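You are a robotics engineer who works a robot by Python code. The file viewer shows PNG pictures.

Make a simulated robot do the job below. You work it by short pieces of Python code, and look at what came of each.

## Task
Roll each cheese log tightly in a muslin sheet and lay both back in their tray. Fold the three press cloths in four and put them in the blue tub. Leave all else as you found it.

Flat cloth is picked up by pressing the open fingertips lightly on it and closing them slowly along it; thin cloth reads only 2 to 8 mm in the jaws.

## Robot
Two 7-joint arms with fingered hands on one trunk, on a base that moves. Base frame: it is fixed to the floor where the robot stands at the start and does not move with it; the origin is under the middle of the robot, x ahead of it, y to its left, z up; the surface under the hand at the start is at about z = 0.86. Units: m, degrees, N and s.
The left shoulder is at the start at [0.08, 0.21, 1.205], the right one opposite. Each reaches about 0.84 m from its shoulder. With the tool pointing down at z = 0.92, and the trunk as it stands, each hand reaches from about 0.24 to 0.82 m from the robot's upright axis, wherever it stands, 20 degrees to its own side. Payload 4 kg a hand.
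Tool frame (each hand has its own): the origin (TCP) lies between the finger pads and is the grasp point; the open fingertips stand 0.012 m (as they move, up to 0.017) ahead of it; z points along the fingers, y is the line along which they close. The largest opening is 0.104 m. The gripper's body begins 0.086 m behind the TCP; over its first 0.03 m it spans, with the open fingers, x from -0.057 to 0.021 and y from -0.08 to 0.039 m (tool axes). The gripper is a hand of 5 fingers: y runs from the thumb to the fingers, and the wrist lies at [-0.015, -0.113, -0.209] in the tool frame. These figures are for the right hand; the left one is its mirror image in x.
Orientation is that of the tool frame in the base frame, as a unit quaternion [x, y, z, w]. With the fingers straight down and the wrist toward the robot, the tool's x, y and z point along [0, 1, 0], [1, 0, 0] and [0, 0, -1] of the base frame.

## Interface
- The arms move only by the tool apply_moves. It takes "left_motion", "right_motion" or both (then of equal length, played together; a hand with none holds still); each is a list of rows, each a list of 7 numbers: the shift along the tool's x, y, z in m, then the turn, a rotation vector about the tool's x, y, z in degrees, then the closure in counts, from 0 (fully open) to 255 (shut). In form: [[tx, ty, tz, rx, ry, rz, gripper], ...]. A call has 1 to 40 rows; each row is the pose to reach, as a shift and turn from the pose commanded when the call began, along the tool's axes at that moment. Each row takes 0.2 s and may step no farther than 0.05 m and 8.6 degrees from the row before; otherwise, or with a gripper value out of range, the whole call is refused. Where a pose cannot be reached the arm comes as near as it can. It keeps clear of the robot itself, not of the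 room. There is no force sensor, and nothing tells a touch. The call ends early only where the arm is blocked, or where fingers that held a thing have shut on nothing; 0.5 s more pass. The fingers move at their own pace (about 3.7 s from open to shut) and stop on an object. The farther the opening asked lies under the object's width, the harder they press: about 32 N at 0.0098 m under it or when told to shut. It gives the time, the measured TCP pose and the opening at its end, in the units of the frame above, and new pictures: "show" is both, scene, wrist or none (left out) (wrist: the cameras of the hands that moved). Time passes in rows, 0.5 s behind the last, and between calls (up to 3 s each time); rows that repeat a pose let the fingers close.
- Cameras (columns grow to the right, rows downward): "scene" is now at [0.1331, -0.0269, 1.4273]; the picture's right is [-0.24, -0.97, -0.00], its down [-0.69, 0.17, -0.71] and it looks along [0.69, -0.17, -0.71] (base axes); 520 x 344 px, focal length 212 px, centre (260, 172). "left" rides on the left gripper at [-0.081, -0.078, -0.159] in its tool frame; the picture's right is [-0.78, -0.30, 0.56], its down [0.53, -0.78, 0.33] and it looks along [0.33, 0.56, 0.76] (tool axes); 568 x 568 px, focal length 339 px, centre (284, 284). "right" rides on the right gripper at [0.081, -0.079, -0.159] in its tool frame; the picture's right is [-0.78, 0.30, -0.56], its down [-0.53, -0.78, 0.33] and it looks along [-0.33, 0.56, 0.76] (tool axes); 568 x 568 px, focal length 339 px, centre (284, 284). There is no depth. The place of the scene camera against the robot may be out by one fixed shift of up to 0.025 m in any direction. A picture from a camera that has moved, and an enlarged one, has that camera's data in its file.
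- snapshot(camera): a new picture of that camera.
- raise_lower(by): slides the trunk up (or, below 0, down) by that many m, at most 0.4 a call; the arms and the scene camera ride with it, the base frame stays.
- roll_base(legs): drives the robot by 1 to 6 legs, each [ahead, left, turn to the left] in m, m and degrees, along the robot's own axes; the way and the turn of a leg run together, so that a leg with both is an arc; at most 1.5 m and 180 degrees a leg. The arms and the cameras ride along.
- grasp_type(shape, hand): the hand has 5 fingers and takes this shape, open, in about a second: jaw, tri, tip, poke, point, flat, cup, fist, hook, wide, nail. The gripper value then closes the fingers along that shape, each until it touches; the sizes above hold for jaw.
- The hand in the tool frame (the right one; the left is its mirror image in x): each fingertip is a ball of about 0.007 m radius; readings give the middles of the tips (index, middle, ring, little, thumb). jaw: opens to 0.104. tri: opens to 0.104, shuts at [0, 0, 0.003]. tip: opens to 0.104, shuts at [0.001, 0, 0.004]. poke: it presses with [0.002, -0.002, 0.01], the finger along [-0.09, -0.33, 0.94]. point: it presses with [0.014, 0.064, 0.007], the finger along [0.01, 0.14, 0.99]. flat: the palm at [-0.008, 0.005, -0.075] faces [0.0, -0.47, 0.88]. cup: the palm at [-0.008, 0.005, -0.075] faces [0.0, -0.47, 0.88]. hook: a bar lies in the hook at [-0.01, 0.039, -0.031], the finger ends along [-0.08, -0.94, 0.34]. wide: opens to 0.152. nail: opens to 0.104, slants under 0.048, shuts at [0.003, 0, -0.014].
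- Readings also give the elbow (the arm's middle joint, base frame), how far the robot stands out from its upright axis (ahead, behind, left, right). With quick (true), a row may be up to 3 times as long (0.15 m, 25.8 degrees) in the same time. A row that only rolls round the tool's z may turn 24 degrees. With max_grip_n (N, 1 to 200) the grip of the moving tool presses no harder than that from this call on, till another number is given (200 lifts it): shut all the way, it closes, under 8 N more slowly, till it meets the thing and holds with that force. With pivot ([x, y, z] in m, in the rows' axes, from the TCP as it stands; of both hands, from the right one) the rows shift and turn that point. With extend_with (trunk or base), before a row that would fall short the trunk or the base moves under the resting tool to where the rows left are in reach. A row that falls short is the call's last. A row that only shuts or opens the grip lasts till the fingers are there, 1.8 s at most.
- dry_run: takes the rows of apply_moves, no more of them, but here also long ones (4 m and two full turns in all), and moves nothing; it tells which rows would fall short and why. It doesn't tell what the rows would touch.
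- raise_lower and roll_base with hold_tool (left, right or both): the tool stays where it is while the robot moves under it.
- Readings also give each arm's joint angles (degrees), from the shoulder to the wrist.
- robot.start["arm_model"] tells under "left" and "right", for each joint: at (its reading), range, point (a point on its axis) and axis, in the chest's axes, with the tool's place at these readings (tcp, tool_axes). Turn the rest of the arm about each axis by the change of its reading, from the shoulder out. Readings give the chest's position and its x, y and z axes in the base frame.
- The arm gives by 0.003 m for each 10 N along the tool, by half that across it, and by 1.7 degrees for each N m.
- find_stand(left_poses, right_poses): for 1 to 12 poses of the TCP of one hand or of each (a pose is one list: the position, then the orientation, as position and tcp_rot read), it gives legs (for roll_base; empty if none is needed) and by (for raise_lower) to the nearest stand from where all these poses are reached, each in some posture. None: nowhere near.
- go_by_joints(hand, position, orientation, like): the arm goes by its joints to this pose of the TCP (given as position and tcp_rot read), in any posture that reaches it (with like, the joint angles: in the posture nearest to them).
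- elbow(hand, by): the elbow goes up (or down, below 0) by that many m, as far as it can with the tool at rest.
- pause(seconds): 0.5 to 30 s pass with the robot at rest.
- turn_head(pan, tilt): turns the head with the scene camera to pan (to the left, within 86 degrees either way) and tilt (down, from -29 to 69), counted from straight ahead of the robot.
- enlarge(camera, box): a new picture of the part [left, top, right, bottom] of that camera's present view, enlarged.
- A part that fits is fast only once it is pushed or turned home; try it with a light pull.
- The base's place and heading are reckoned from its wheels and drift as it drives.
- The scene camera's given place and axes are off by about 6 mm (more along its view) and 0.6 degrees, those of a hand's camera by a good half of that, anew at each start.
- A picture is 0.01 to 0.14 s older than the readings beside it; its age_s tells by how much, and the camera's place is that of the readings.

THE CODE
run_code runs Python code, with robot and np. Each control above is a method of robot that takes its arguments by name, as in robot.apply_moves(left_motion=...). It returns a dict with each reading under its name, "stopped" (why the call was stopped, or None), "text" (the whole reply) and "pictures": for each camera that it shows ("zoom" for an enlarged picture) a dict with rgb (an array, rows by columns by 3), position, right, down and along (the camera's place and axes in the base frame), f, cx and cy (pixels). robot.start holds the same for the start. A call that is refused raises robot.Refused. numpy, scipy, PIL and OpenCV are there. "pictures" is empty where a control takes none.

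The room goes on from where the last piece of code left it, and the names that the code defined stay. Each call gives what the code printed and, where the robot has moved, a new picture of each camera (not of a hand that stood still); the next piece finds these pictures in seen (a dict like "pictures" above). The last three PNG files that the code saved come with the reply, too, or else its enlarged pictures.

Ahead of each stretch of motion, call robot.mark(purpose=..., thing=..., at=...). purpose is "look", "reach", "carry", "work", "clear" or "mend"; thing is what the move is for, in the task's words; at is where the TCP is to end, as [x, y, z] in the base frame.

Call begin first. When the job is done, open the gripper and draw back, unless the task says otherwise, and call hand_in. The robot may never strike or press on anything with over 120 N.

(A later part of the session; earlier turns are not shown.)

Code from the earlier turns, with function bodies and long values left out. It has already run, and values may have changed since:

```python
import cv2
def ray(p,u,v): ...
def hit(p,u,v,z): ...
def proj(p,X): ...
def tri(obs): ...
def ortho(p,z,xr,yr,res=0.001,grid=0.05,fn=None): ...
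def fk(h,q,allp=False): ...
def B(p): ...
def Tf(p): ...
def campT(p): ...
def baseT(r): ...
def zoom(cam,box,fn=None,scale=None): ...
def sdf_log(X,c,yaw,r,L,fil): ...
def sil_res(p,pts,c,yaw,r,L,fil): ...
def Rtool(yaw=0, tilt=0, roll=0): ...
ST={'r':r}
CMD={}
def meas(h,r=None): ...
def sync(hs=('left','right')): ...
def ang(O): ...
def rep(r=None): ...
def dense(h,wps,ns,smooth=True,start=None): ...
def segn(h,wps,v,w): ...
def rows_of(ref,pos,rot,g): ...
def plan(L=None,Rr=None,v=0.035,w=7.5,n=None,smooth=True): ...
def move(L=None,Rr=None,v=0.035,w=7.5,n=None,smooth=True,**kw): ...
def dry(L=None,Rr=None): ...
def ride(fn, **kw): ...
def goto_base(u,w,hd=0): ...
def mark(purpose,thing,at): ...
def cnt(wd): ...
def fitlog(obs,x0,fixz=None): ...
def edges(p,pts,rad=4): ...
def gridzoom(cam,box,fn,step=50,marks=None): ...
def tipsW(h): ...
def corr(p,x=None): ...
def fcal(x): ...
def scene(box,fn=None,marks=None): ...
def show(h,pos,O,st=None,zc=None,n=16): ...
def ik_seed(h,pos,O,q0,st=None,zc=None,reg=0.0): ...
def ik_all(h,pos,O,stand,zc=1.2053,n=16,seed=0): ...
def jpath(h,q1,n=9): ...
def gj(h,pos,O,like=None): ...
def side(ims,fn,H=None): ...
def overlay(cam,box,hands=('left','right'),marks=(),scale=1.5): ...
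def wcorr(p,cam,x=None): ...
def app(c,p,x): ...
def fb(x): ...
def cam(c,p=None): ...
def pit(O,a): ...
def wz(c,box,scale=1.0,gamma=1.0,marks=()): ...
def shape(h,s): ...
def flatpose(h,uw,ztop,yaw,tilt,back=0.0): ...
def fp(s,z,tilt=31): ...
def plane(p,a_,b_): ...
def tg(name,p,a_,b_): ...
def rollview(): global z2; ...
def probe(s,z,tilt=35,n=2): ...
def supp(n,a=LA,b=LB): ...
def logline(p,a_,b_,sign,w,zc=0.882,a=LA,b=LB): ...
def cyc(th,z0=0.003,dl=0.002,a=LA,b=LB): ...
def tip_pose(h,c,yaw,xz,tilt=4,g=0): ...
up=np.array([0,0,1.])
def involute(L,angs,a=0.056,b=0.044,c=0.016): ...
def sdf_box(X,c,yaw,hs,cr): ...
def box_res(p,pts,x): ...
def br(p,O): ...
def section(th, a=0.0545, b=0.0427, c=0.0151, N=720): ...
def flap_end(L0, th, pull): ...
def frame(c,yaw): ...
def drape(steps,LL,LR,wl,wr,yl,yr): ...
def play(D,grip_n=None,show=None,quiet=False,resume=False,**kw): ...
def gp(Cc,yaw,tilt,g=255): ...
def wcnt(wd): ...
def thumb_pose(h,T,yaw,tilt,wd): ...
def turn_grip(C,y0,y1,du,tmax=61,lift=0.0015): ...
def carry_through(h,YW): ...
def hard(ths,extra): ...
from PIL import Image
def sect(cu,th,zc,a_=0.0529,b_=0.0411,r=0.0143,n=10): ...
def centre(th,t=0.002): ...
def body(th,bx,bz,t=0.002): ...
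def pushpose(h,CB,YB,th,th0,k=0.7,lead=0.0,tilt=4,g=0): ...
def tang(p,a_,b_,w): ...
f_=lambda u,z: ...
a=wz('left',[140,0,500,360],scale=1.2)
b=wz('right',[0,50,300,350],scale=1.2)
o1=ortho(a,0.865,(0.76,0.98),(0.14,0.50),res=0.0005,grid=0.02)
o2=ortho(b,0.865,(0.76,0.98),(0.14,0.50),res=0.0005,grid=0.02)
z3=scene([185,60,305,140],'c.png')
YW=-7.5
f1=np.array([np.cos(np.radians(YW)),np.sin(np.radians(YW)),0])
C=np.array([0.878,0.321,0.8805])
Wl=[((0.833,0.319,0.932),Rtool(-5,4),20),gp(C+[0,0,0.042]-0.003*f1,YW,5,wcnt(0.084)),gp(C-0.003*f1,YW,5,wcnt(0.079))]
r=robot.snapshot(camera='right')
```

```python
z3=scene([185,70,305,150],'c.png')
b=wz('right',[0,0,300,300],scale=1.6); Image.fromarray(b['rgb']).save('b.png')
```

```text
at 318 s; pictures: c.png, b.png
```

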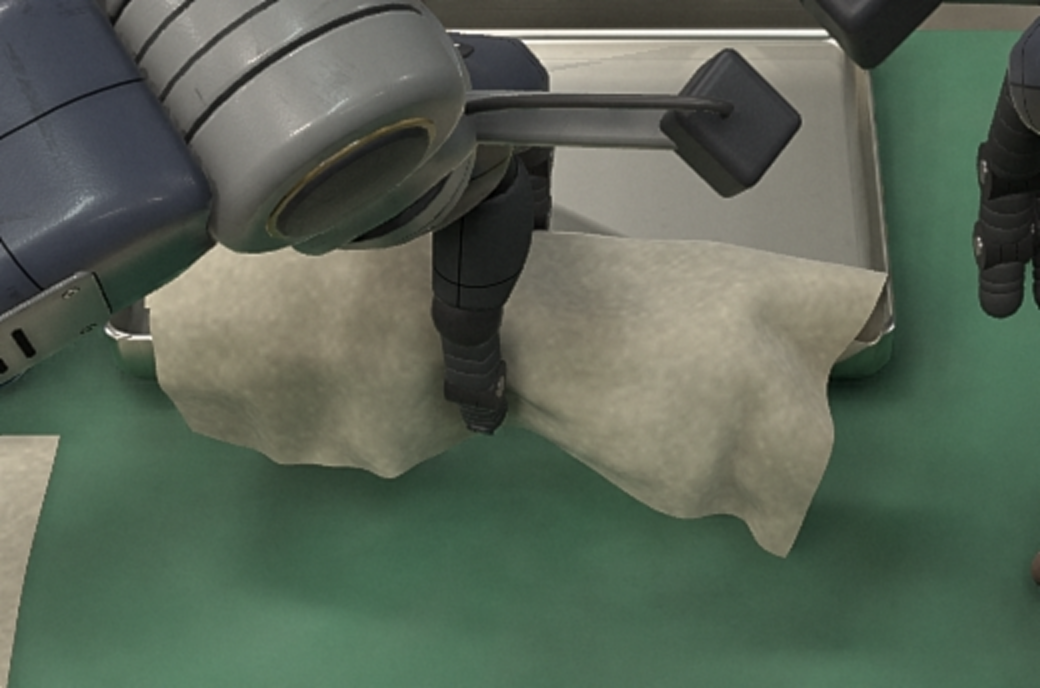

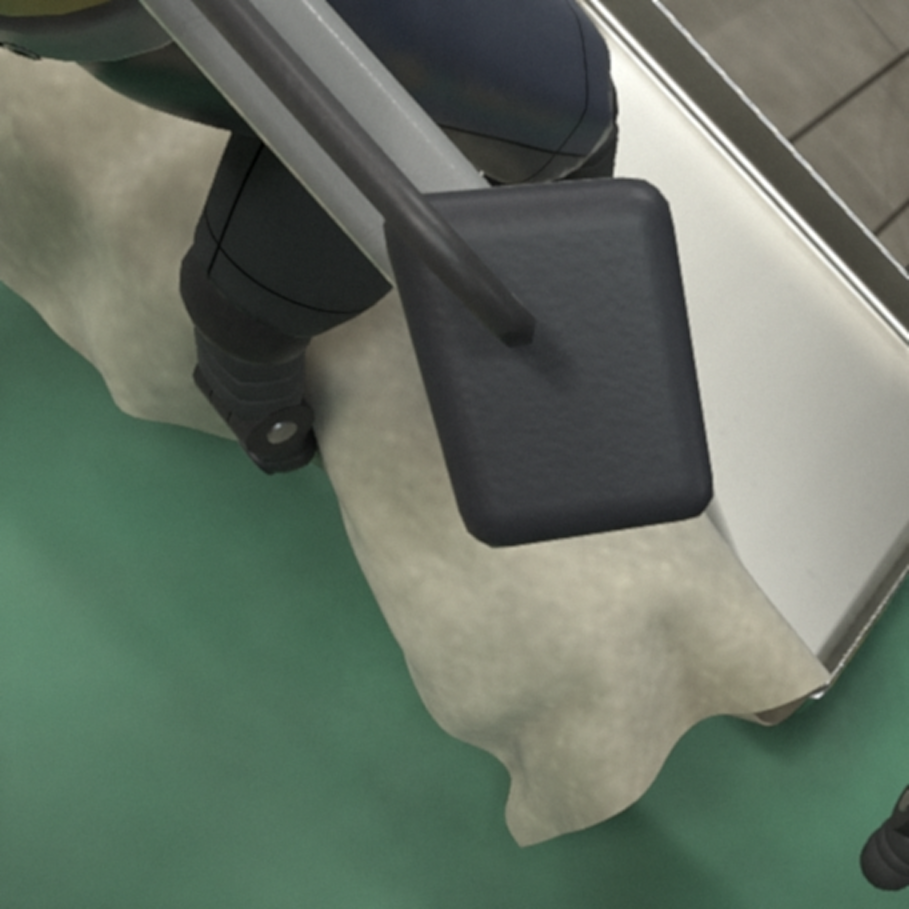

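```python
print(tri([(z3,787,557),(b,521,846)]))
print(tri([(z3,745,517),(b,509,772)]))
print(tri([(z3,390,478),(b,125,412)]))
print(tri([(z3,886,274),(b,829,685)]))
l=cam('left'); print(tri([(z3,390,478),(l,302,462)]))
print(meas('left')[0])
```

```text
(array([0.8391, 0.2173, 0.8822]), [array([-0.5, -0.2]), array([0.4, 0.4])])
(array([0.8511, 0.2331, 0.8898]), [array([-1.8, -0.6]), array([1.4, 1.9])])
(array([0.8546, 0.3579, 0.903 ]), [array([1.4, 1.4]), array([-0.8, -3.2])])
(array([0.9016, 0.1864, 0.956 ]), [array([ 1.7, -0.3]), array([-1.7, -1.3])])
(array([0.8523, 0.3575, 0.9058]), [array([1.1, 0.9]), array([-0.9, -0.2])])
[0.8958 0.3219 0.9371]
at 318 s; pictures: none, as the robot has not moved
```

```python
Wl=[gp((0.965,0.328,0.958),-2,14),gp((1.060,0.332,0.948),0,25),gp((1.062,0.332,0.916),0,25),gp((1.038,0.332,0.894),0,22),gp((1.012,0.332,0.8865),0,14),gp((0.999,0.332,0.8828),0,6)]
dry(L=Wl)
move(L=Wl,n=[3,3,3,3,3,3])
print(np.round(tipsW('left'),4))
r=robot.snapshot(camera='right'); seen['right']=r['pictures']['right']
z3=scene([185,50,305,130],'c.png')
```

```text
every row is in reach
left fingertips at the last pose, as now bent (base frame): [[0.959, -0.507, 0.884], [0.972, -0.495, 0.885], [0.983, -0.483, 0.888], [0.99, -0.469, 0.9], [0.915, -0.455, 0.878]]
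t=322.2 stopped: None base [0.3012 0.2609 0.9   ] chest z 1.205
  left [1.0009 0.3307 0.8882] ytr [-0.2  6.3  0.2] err mm [ 2.2 -1.3  2.4] w 0.0536 elbow [0.64 0.55 1.08] q [ 12  67 -75  54  31 -56  49]
  right [0.7995 0.1484 1.0099] ytr [ 7.9 -5.3 -0.1] err mm [-0.5 -1.6 -0.1] w 0.0755 elbow [ 0.59 -0.15  1.27] q [ 41 102 -94 106  72 -67  64]
[[1.036  0.324  0.8879]
 [1.0355 0.3415 0.8886]
 [1.0353 0.3577 0.8917]
 [1.0298 0.3721 0.9038]
 [0.9681 0.3303 0.8817]]
at 322 s; pictures: scene, left, c.png
```

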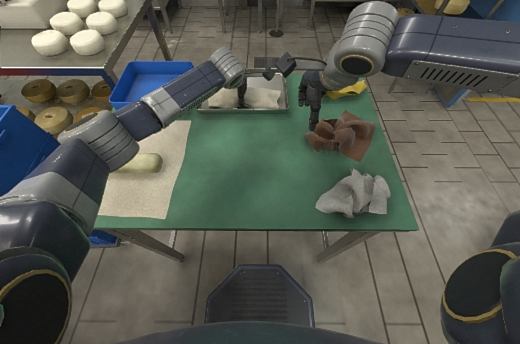

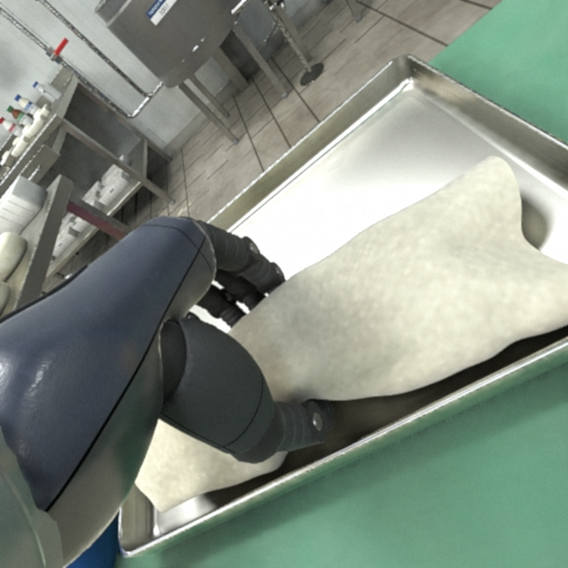

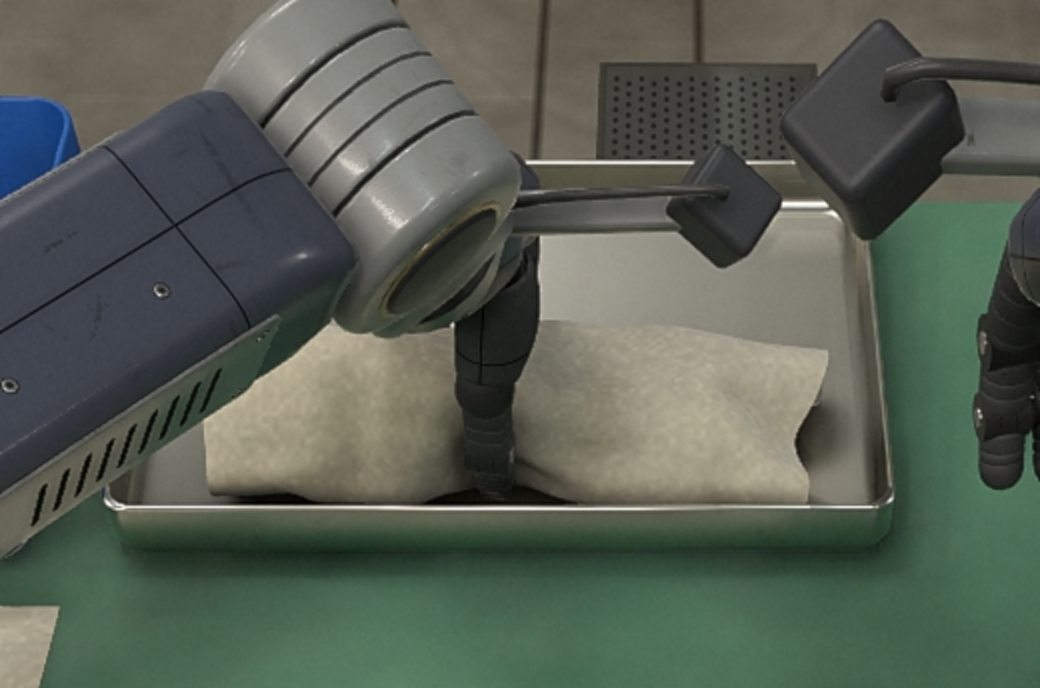

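```python
p,O=CMD['left']
Wl=[(p+[0.002,0,0.0025],O,wcnt(0.064)),(p+[0.003,0,0.012],O,wcnt(0.070)),(p+[0.0,0,0.05],O,wcnt(0.074)),((0.90,0.40,0.99),Rtool(-25,5),wcnt(0.074))]
mark('clear','cheese log roll 1',Wl[-1][0])
move(L=Wl,n=[3,1,2,4])
z3=scene([185,50,305,130],'c.png')
a=wz('left',[100,0,568,468],scale=1.5); Image.fromarray(a['rgb']).save('a.png')
```

```text
t=325.0 stopped: None base [0.3012 0.2609 0.9   ] chest z 1.205
  left [0.9018 0.3982 0.9894] ytr [-25.2   4.9   0.3] err mm [ 1.8 -1.8 -0.6] w 0.0729 elbow [0.58 0.66 1.1 ] q [ 39  70 -71  87  57 -66  16]
  right [0.8002 0.1485 1.0097] ytr [ 7.9 -5.3 -0.1] err mm [ 0.2 -1.5 -0.3] w 0.0755 elbow [ 0.59 -0.15  1.27] q [ 41 102 -94 106  72 -67  64]
at 325 s; pictures: scene, left, c.png, a.png
```

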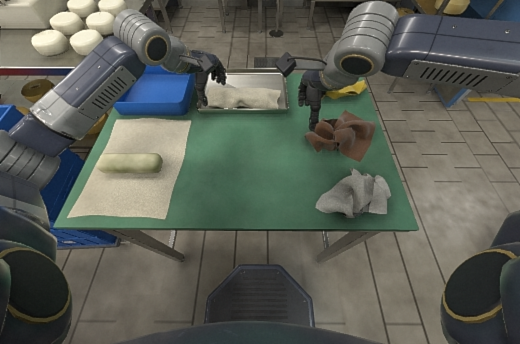

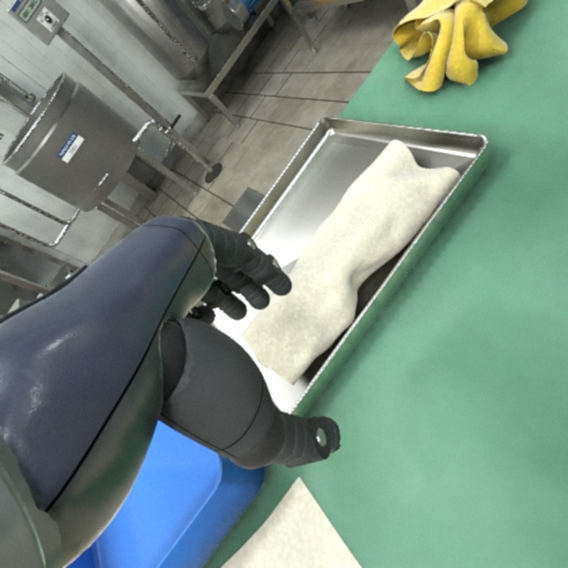

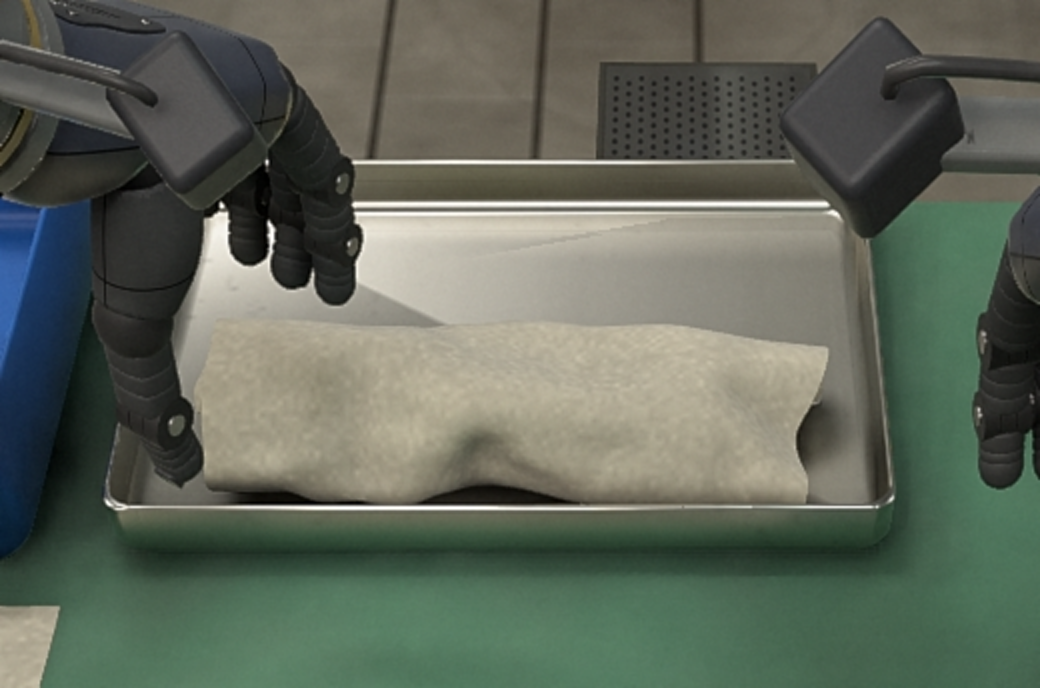

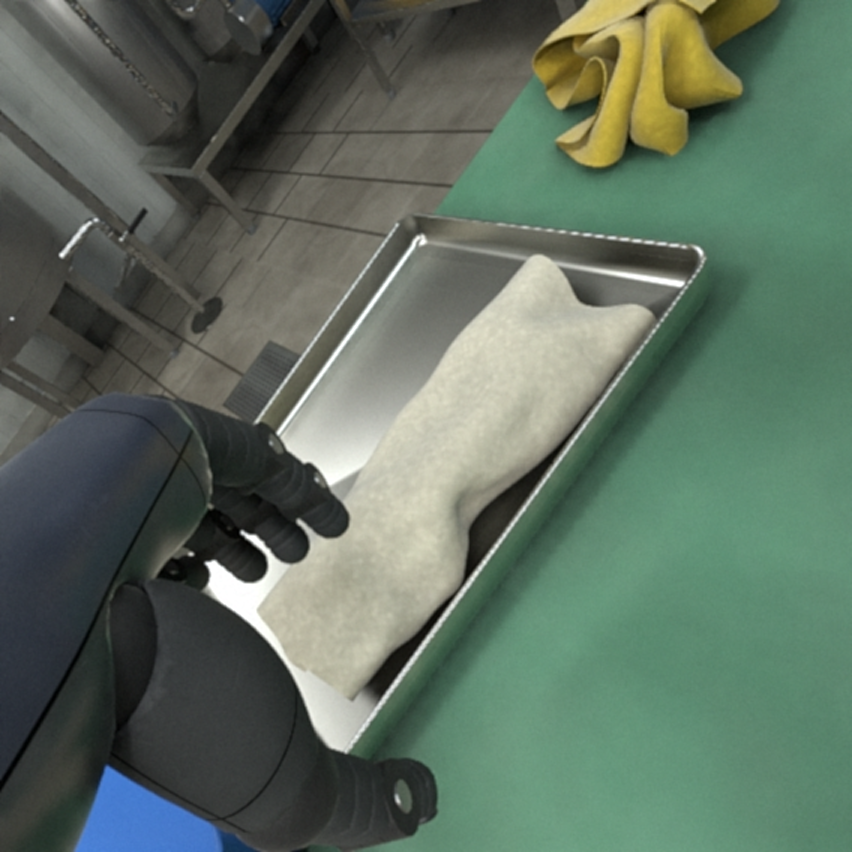

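```python
z4=scene([50,105,230,235],'c.png')
ortho(z4,0.862,(0.54,0.96),(0.44,0.80),res=0.0005,grid=0.02,fn='a.png')
for k in ('steps','c0','LL','LR','wl','wr','yl','yr'):
    print(k,globals().get(k))
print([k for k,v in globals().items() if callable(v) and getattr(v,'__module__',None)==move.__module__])
```

```text
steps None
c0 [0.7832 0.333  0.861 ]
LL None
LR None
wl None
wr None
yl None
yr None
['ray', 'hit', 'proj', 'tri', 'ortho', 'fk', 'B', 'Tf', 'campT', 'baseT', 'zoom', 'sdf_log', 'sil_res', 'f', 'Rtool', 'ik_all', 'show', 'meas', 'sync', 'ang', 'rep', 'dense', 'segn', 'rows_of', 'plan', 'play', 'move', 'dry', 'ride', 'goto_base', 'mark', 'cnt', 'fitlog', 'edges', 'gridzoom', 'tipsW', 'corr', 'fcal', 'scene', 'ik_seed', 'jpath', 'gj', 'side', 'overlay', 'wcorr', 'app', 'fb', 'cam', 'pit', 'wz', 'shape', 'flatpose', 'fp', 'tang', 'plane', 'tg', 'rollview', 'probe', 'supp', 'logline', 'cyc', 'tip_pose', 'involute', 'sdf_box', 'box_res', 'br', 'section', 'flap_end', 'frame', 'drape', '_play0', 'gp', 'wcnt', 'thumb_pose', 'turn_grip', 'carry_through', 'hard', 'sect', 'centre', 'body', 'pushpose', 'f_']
at 325 s; pictures: c.png, a.png
```

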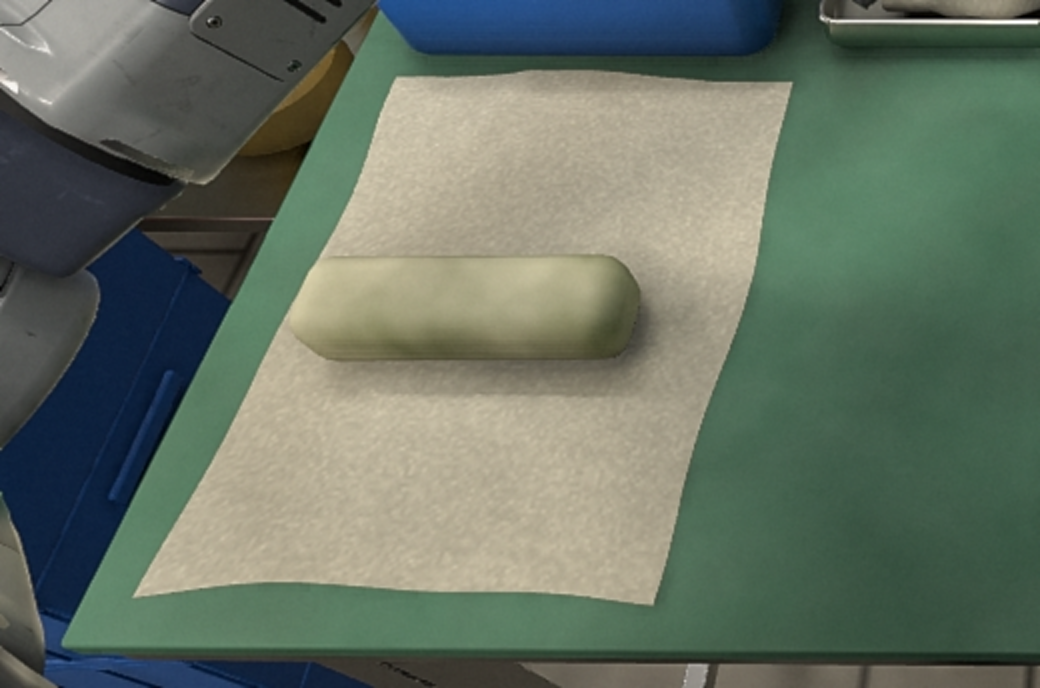

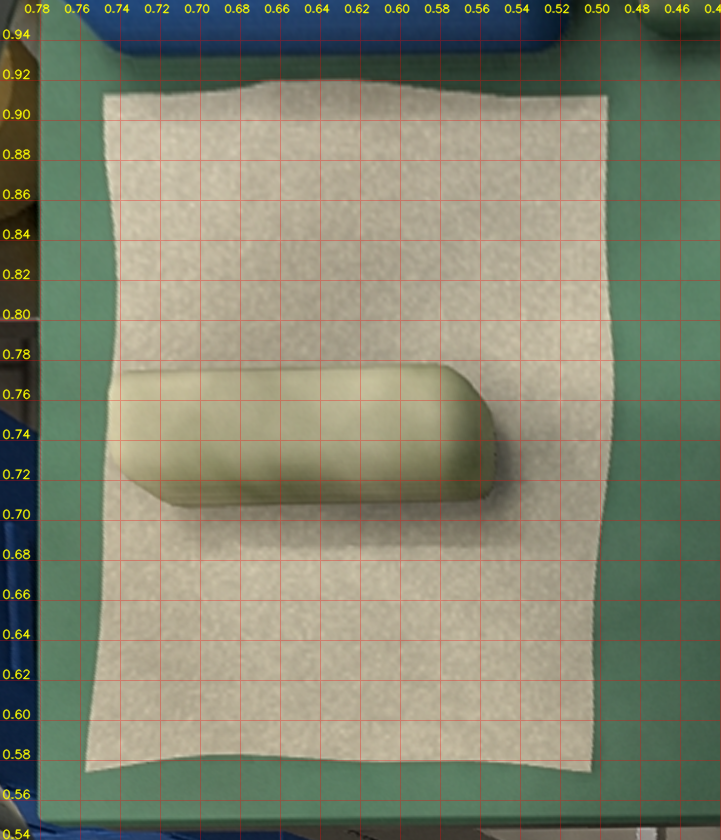

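```python
C2=np.array([0.728,0.627,0.8785]); YW=1.0
Wl=[((0.80,0.56,0.975),Rtool(-10,3),wcnt(0.078)),gp(C2+[0.002,0,0.05],YW,1,wcnt(0.078)),gp(C2,YW,1,wcnt(0.076))]
Wr=[((0.78,0.20,1.00),Rtool(35,-2),wcnt(0.068)),((0.755,0.28,0.975),Rtool(62,0),wcnt(0.06)),((0.745,0.36,0.945),Rtool(85,0.6),wcnt(0.056))]
dry(L=Wl+[gp((0.72,0.72,1.0),0,1)],Rr=Wr+[((0.742,0.545,0.8712),Rtool(85,0.6),wcnt(0.056))])
mark('reach','cheese log 2',Wl[-1][0])
move(L=Wl,Rr=Wr,n=[5,4,4])
print(np.round(tipsW('left'),4))
```

```text
every row is in reach
left fingertips at the last pose, as now bent (base frame): [[1.045, -0.042, 1.0], [1.058, -0.031, 1.0], [1.069, -0.019, 1.004], [1.079, -0.009, 1.017], [0.988, 0.024, 0.999]]
right fingertips at the last pose, as now bent (base frame): [[0.939, -0.111, 0.868], [0.949, -0.125, 0.868], [0.96, -0.137, 0.871], [0.971, -0.147, 0.886], [0.875, -0.172, 0.868]]
t=328.5 stopped: None base [0.3012 0.2609 0.9   ] chest z 1.206
  left [0.7301 0.6271 0.8811] ytr [0.7 1.3 0.1] err mm [ 2.2  0.1 -0.4] w 0.0751 elbow [0.33 0.69 1.01] q [ 97  48 -90 110  45 -65   8]
  right [0.7442 0.3598 0.9445] ytr [85.2  0.5  0.1] err mm [-0.8 -0.2 -0.5] w 0.0561 elbow [ 0.66 -0.05  1.17] q [ 16  83 -93  85  95 -50 -20]
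[[0.7743 0.6216 0.8782]
 [0.774  0.6381 0.8783]
 [0.7746 0.655  0.8821]
 [0.7757 0.6704 0.8964]
 [0.685  0.6272 0.8769]]
at 329 s; pictures: scene, right, left
```

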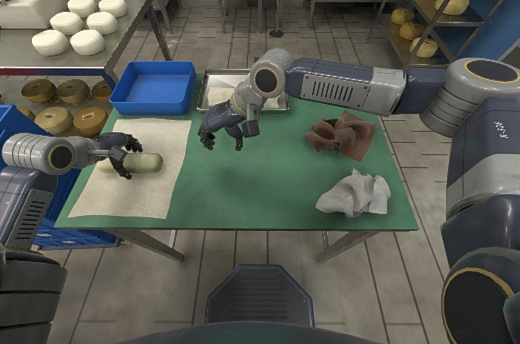

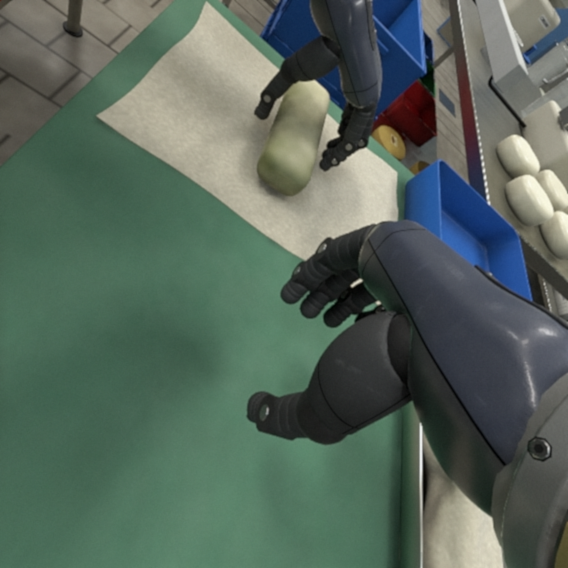

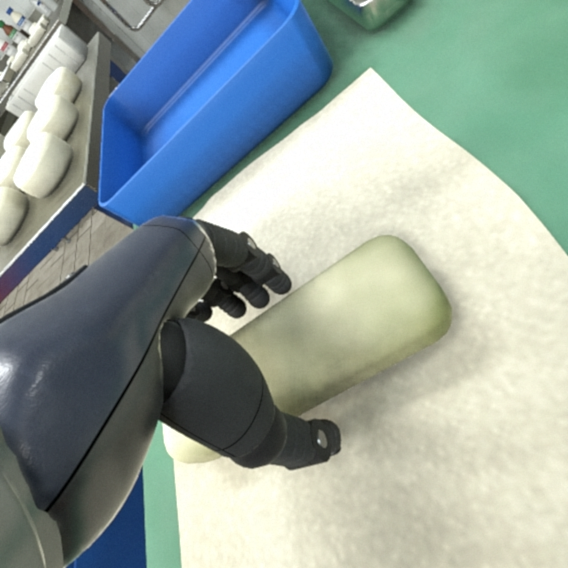

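```python
move(L=[gp(C2-[0.0015,0,0],YW,1,wcnt(0.058)),gp(C2-[0.0015,0,0],YW,1,255)],n=[2,1],grip_n=12,quiet=True)
print(ST['r']['left_width'])
assert 0.045<ST['r']['left_width']<0.058
mark('carry','cheese log 2',(0.72,0.72,1.0))
OR=Rtool(85,0.6)
move(L=[gp(C2+[-0.001,0,0.025],YW,1),gp((0.722,0.68,0.97),0,1),gp((0.72,0.72,1.0),0,1),gp((0.72,0.715,1.0),0,1)],
     Rr=[((0.745,0.375,0.942),OR,wcnt(0.056)),((0.744,0.47,0.915),OR,wcnt(0.056)),((0.742,0.546,0.884),OR,wcnt(0.056)),((0.742,0.548,0.8716),OR,wcnt(0.056))],n=[3,3,3,3])
print(np.round(tipsW('right'),4))
```

```text
0.0496
t=334.0 stopped: None base [0.3012 0.2609 0.9   ] chest z 1.205
  left [0.7218 0.7141 1.0032] ytr [ 0.2  1.2 -0. ] err mm [ 1.9 -0.9  0.2] w 0.0495 elbow [0.33 0.74 1.08] q [ 94  66 -68 104  70 -77  -1]
  right [0.7415 0.5482 0.8725] ytr [85.2  0.6  0.1] err mm [-0.5  0.2  0.9] w 0.0561 elbow [0.66 0.15 1.13] q [-22  76 -90  46  94 -44 -23]
[[0.7389 0.5829 0.8685]
 [0.7554 0.5828 0.8691]
 [0.7709 0.5811 0.8716]
 [0.788  0.5829 0.8858]
 [0.7379 0.5125 0.8688]]
at 334 s; pictures: scene, right, left
```

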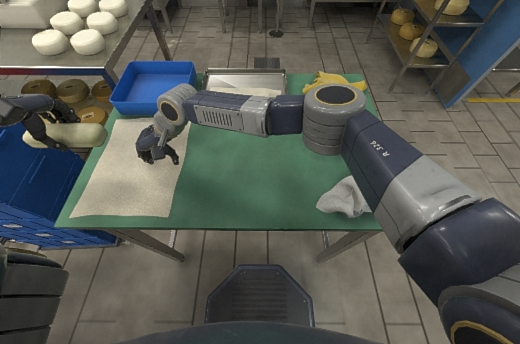

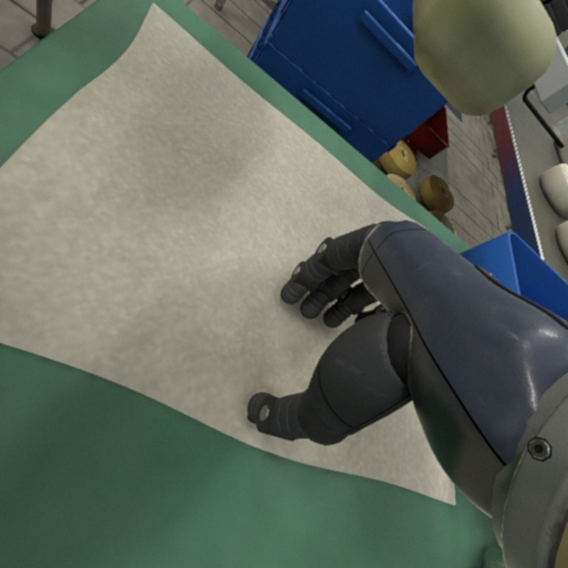

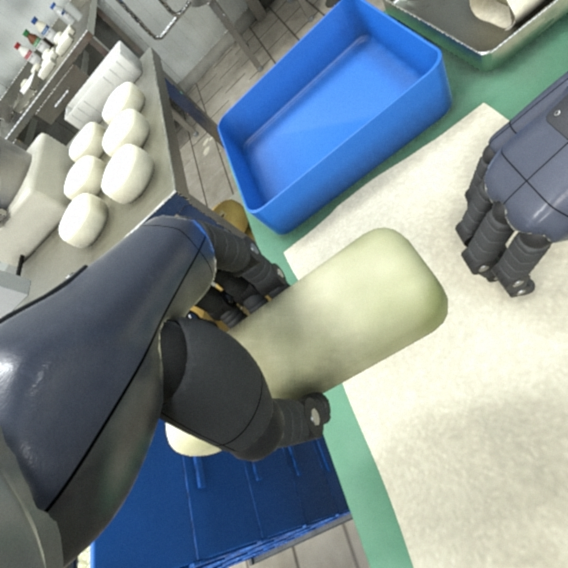

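```python
a=wz('left',[430,0,568,90],scale=1.8); Image.fromarray(a['rgb']).save('a.png')
OR2=Rtool(86.4,0.6)
mark('carry','muslin sheet 2',(0.742,0.255,0.8714))
move(L=[gp((0.72,0.70,0.997),0,1),gp((0.71,0.58,0.98),0,1),gp((0.70,0.53,0.97),0,1)],
     Rr=[((0.742,0.52,0.8714),OR,None),((0.742,0.29,0.8712),OR2,None),((0.742,0.255,0.8712),OR2,None)],n=[2,8,2])
print(np.round(tipsW('right'),4))
```

```text
t=336.9 stopped: None base [0.3012 0.2609 0.9   ] chest z 1.206
  left [0.7016 0.5286 0.9728] ytr [-0.1  1.2 -0. ] err mm [ 1.6 -1.4 -0.2] w 0.0493 elbow [0.38 0.73 1.05] q [ 83  58 -82 130  46 -84  35]
  right [0.7421 0.2549 0.8724] ytr [86.5  0.6 -0.2] err mm [ 0.1 -0.1  1.2] w 0.0559 elbow [ 0.61 -0.13  1.13] q [  35   74 -100   90   96  -48  -38]
[[0.7387 0.2896 0.8683]
 [0.7553 0.2898 0.8691]
 [0.7708 0.2885 0.8717]
 [0.7877 0.2907 0.886 ]
 [0.7395 0.2186 0.8689]]
at 337 s; pictures: scene, right, left, a.png
```

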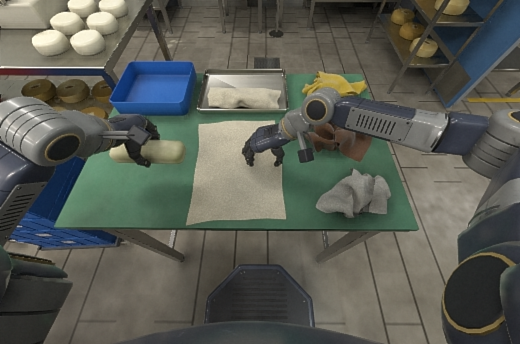

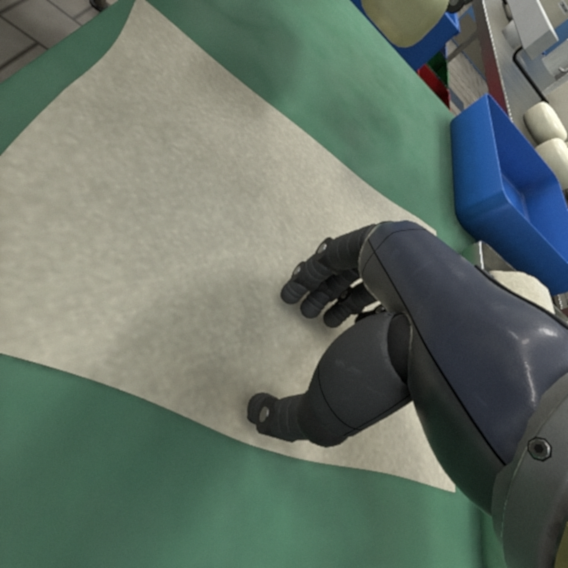

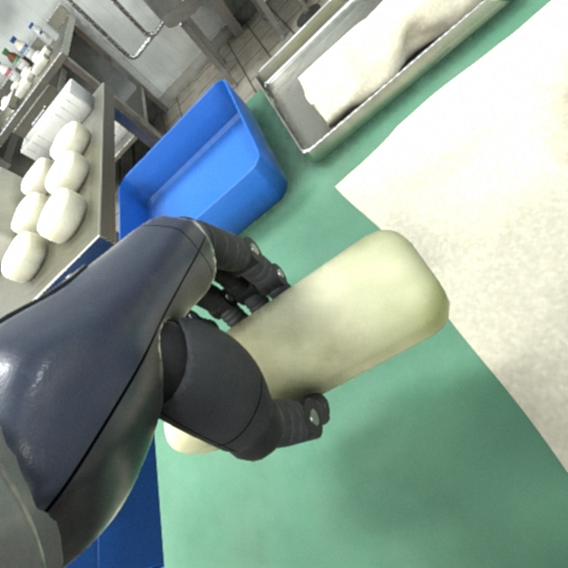

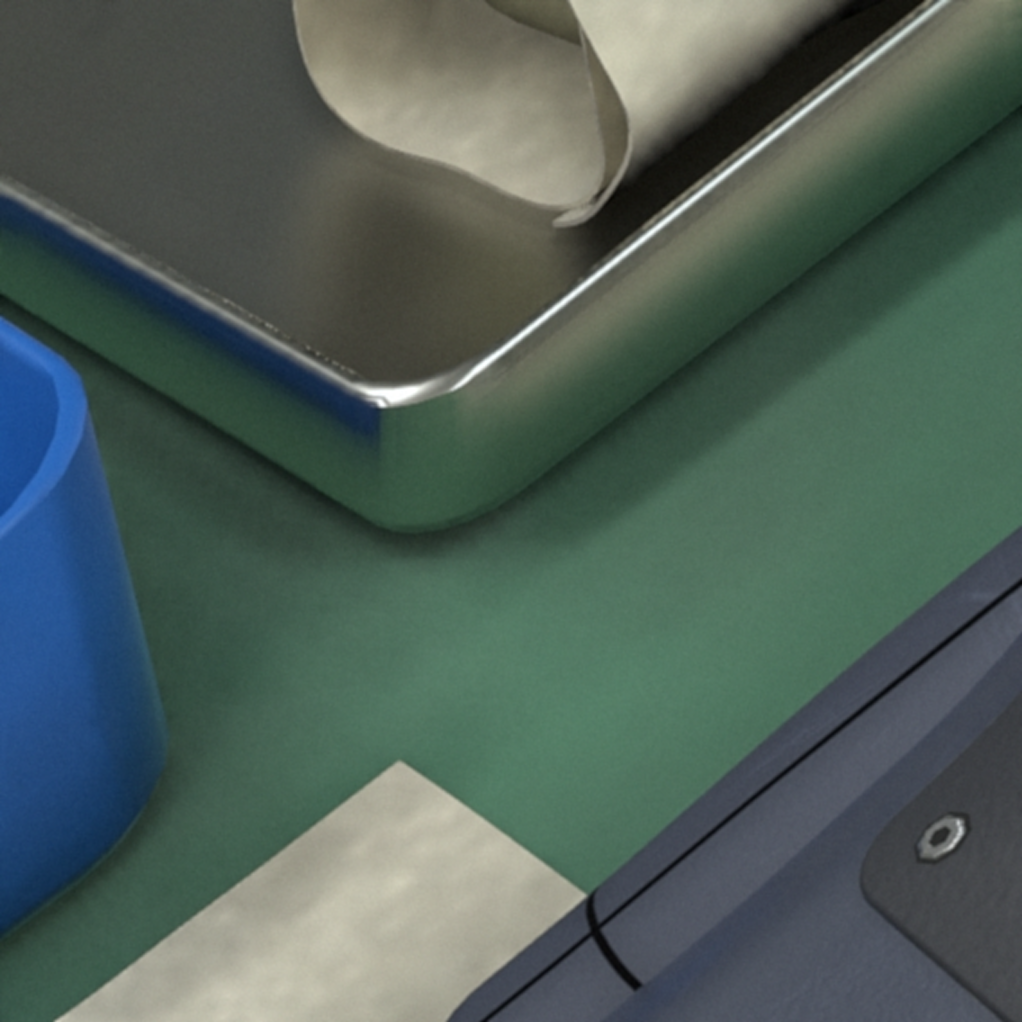

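```python
z4=scene([150,110,325,226],'c.png')
ortho(z4,0.862,(0.54,0.94),(0.16,0.52),res=0.0005,grid=0.02,fn='a.png')
l=cam('left'); p,O=meas('left')
im=cv2.resize(l['rgb'],None,fx=2,fy=2,interpolation=cv2.INTER_CUBIC); q=dict(l); 
for k in ('f','cx','cy'): q[k]=l[k]*2
for dw in (-0.070,0,0.070):
    S=sect(p[0],0,p[2]+0.001); X=np.stack([S[:,0],np.full(len(S),p[1]+0.004+dw),S[:,1]],1)
    cv2.polylines(im,[proj(q,X).astype(np.int32)],True,(255,0,0),1,cv2.LINE_AA)
for dw in (-0.0845,0.0845):
    S=sect(p[0],0,p[2]+0.001,0.0529-0.0286+1e-4,0.0411-0.0286+1e-4,1e-5); X=np.stack([S[:,0],np.full(len(S),p[1]+0.004+dw),S[:,1]],1)
    cv2.polylines(im,[proj(q,X).astype(np.int32)],True,(0,0,255),1,cv2.LINE_AA)
Image.fromarray(im).save('b.png')
```

```text
at 337 s; pictures: c.png, a.png, b.png
```

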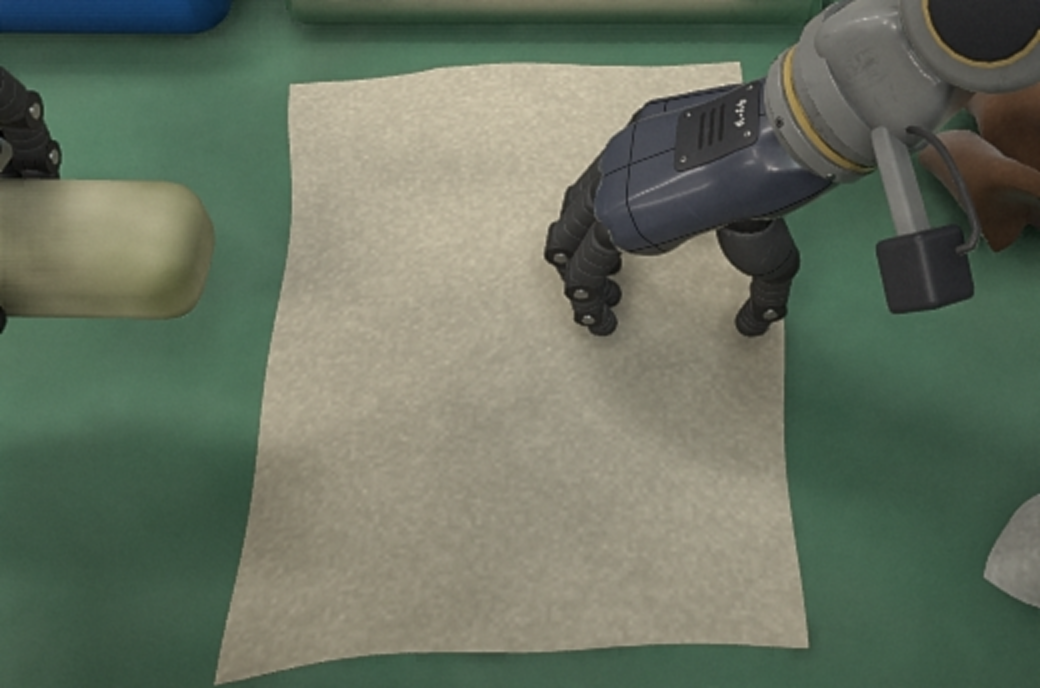

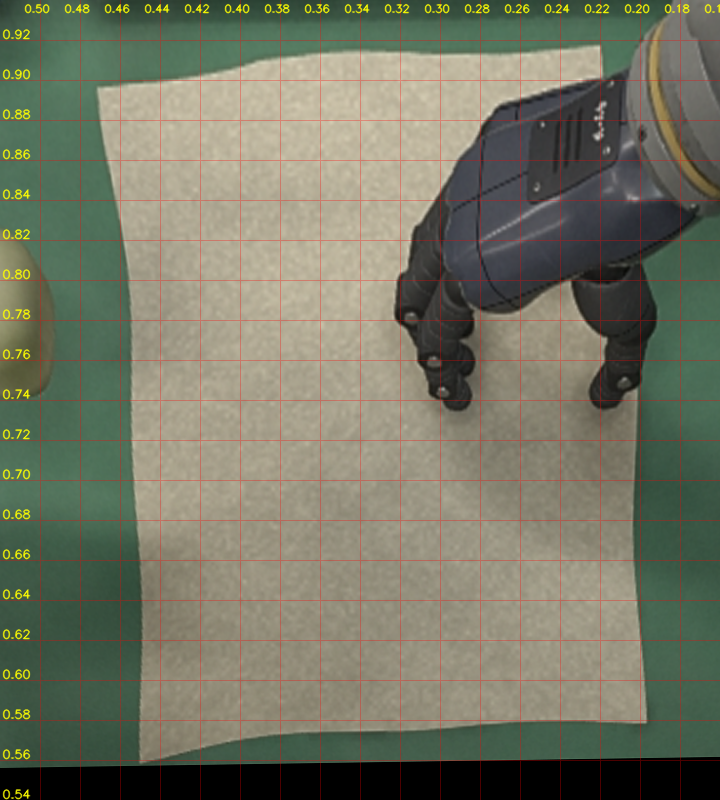

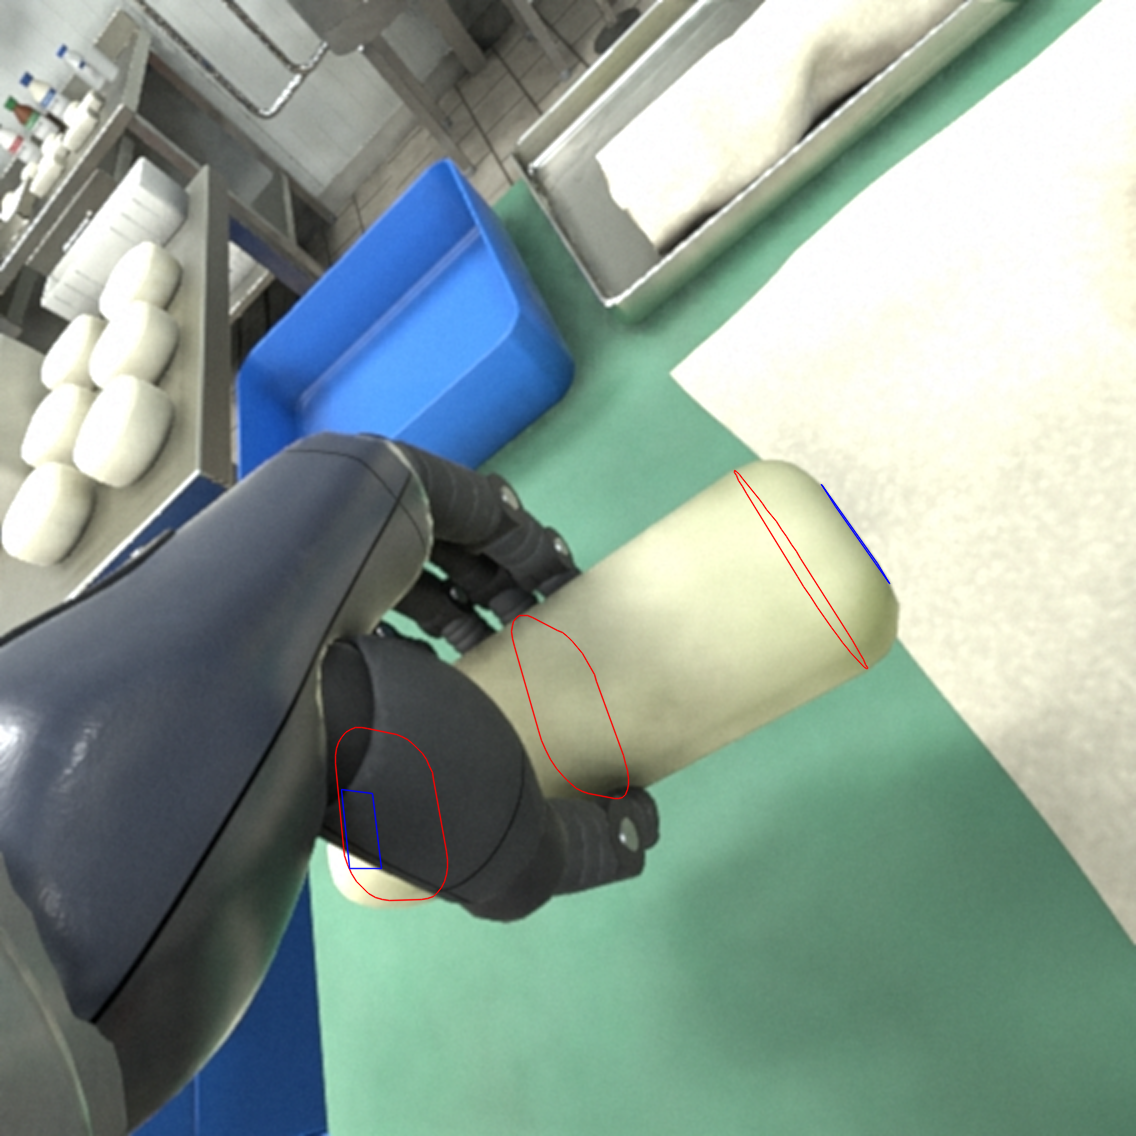

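```python
OR3=Rtool(82.4,0.6)
mark('carry','cheese log 2',(0.697,0.33,0.8825))
move(L=[gp((0.70,0.515,0.967),0,1),gp((0.70,0.49,0.96),0,1),gp((0.698,0.42,0.94),0,1),gp((0.697,0.335,0.905),0,1)],
     Rr=[((0.744,0.251,0.8712),OR3,None),((0.742,0.248,0.895),OR3,None),((0.68,0.18,0.945),Rtool(85,0.6),wcnt(0.06)),((0.605,0.13,0.955),Rtool(85,0.6),wcnt(0.062))],n=[3,2,3,3])
z4=scene([150,110,325,226],'c.png')
ortho(z4,0.862,(0.54,0.94),(0.16,0.52),res=0.0005,grid=0.02,fn='a.png')
```

```text
t=340.3 stopped: None base [0.3012 0.2609 0.9   ] chest z 1.206
  left [0.6982 0.3344 0.9071] ytr [-0.1  1.2  0.1] err mm [ 1.3 -0.6 -0.9] w 0.0493 elbow [0.54 0.63 1.  ] q [ 38  48 -94 123  14 -98  69]
  right [0.6047 0.1283 0.9545] ytr [85.2  0.6  0. ] err mm [-0.3 -1.7 -0.5] w 0.0626 elbow [ 0.45 -0.24  1.18] q [ 75  84 -99 127 102 -56 -39]
at 340 s; pictures: scene, right, left, c.png, a.png
```

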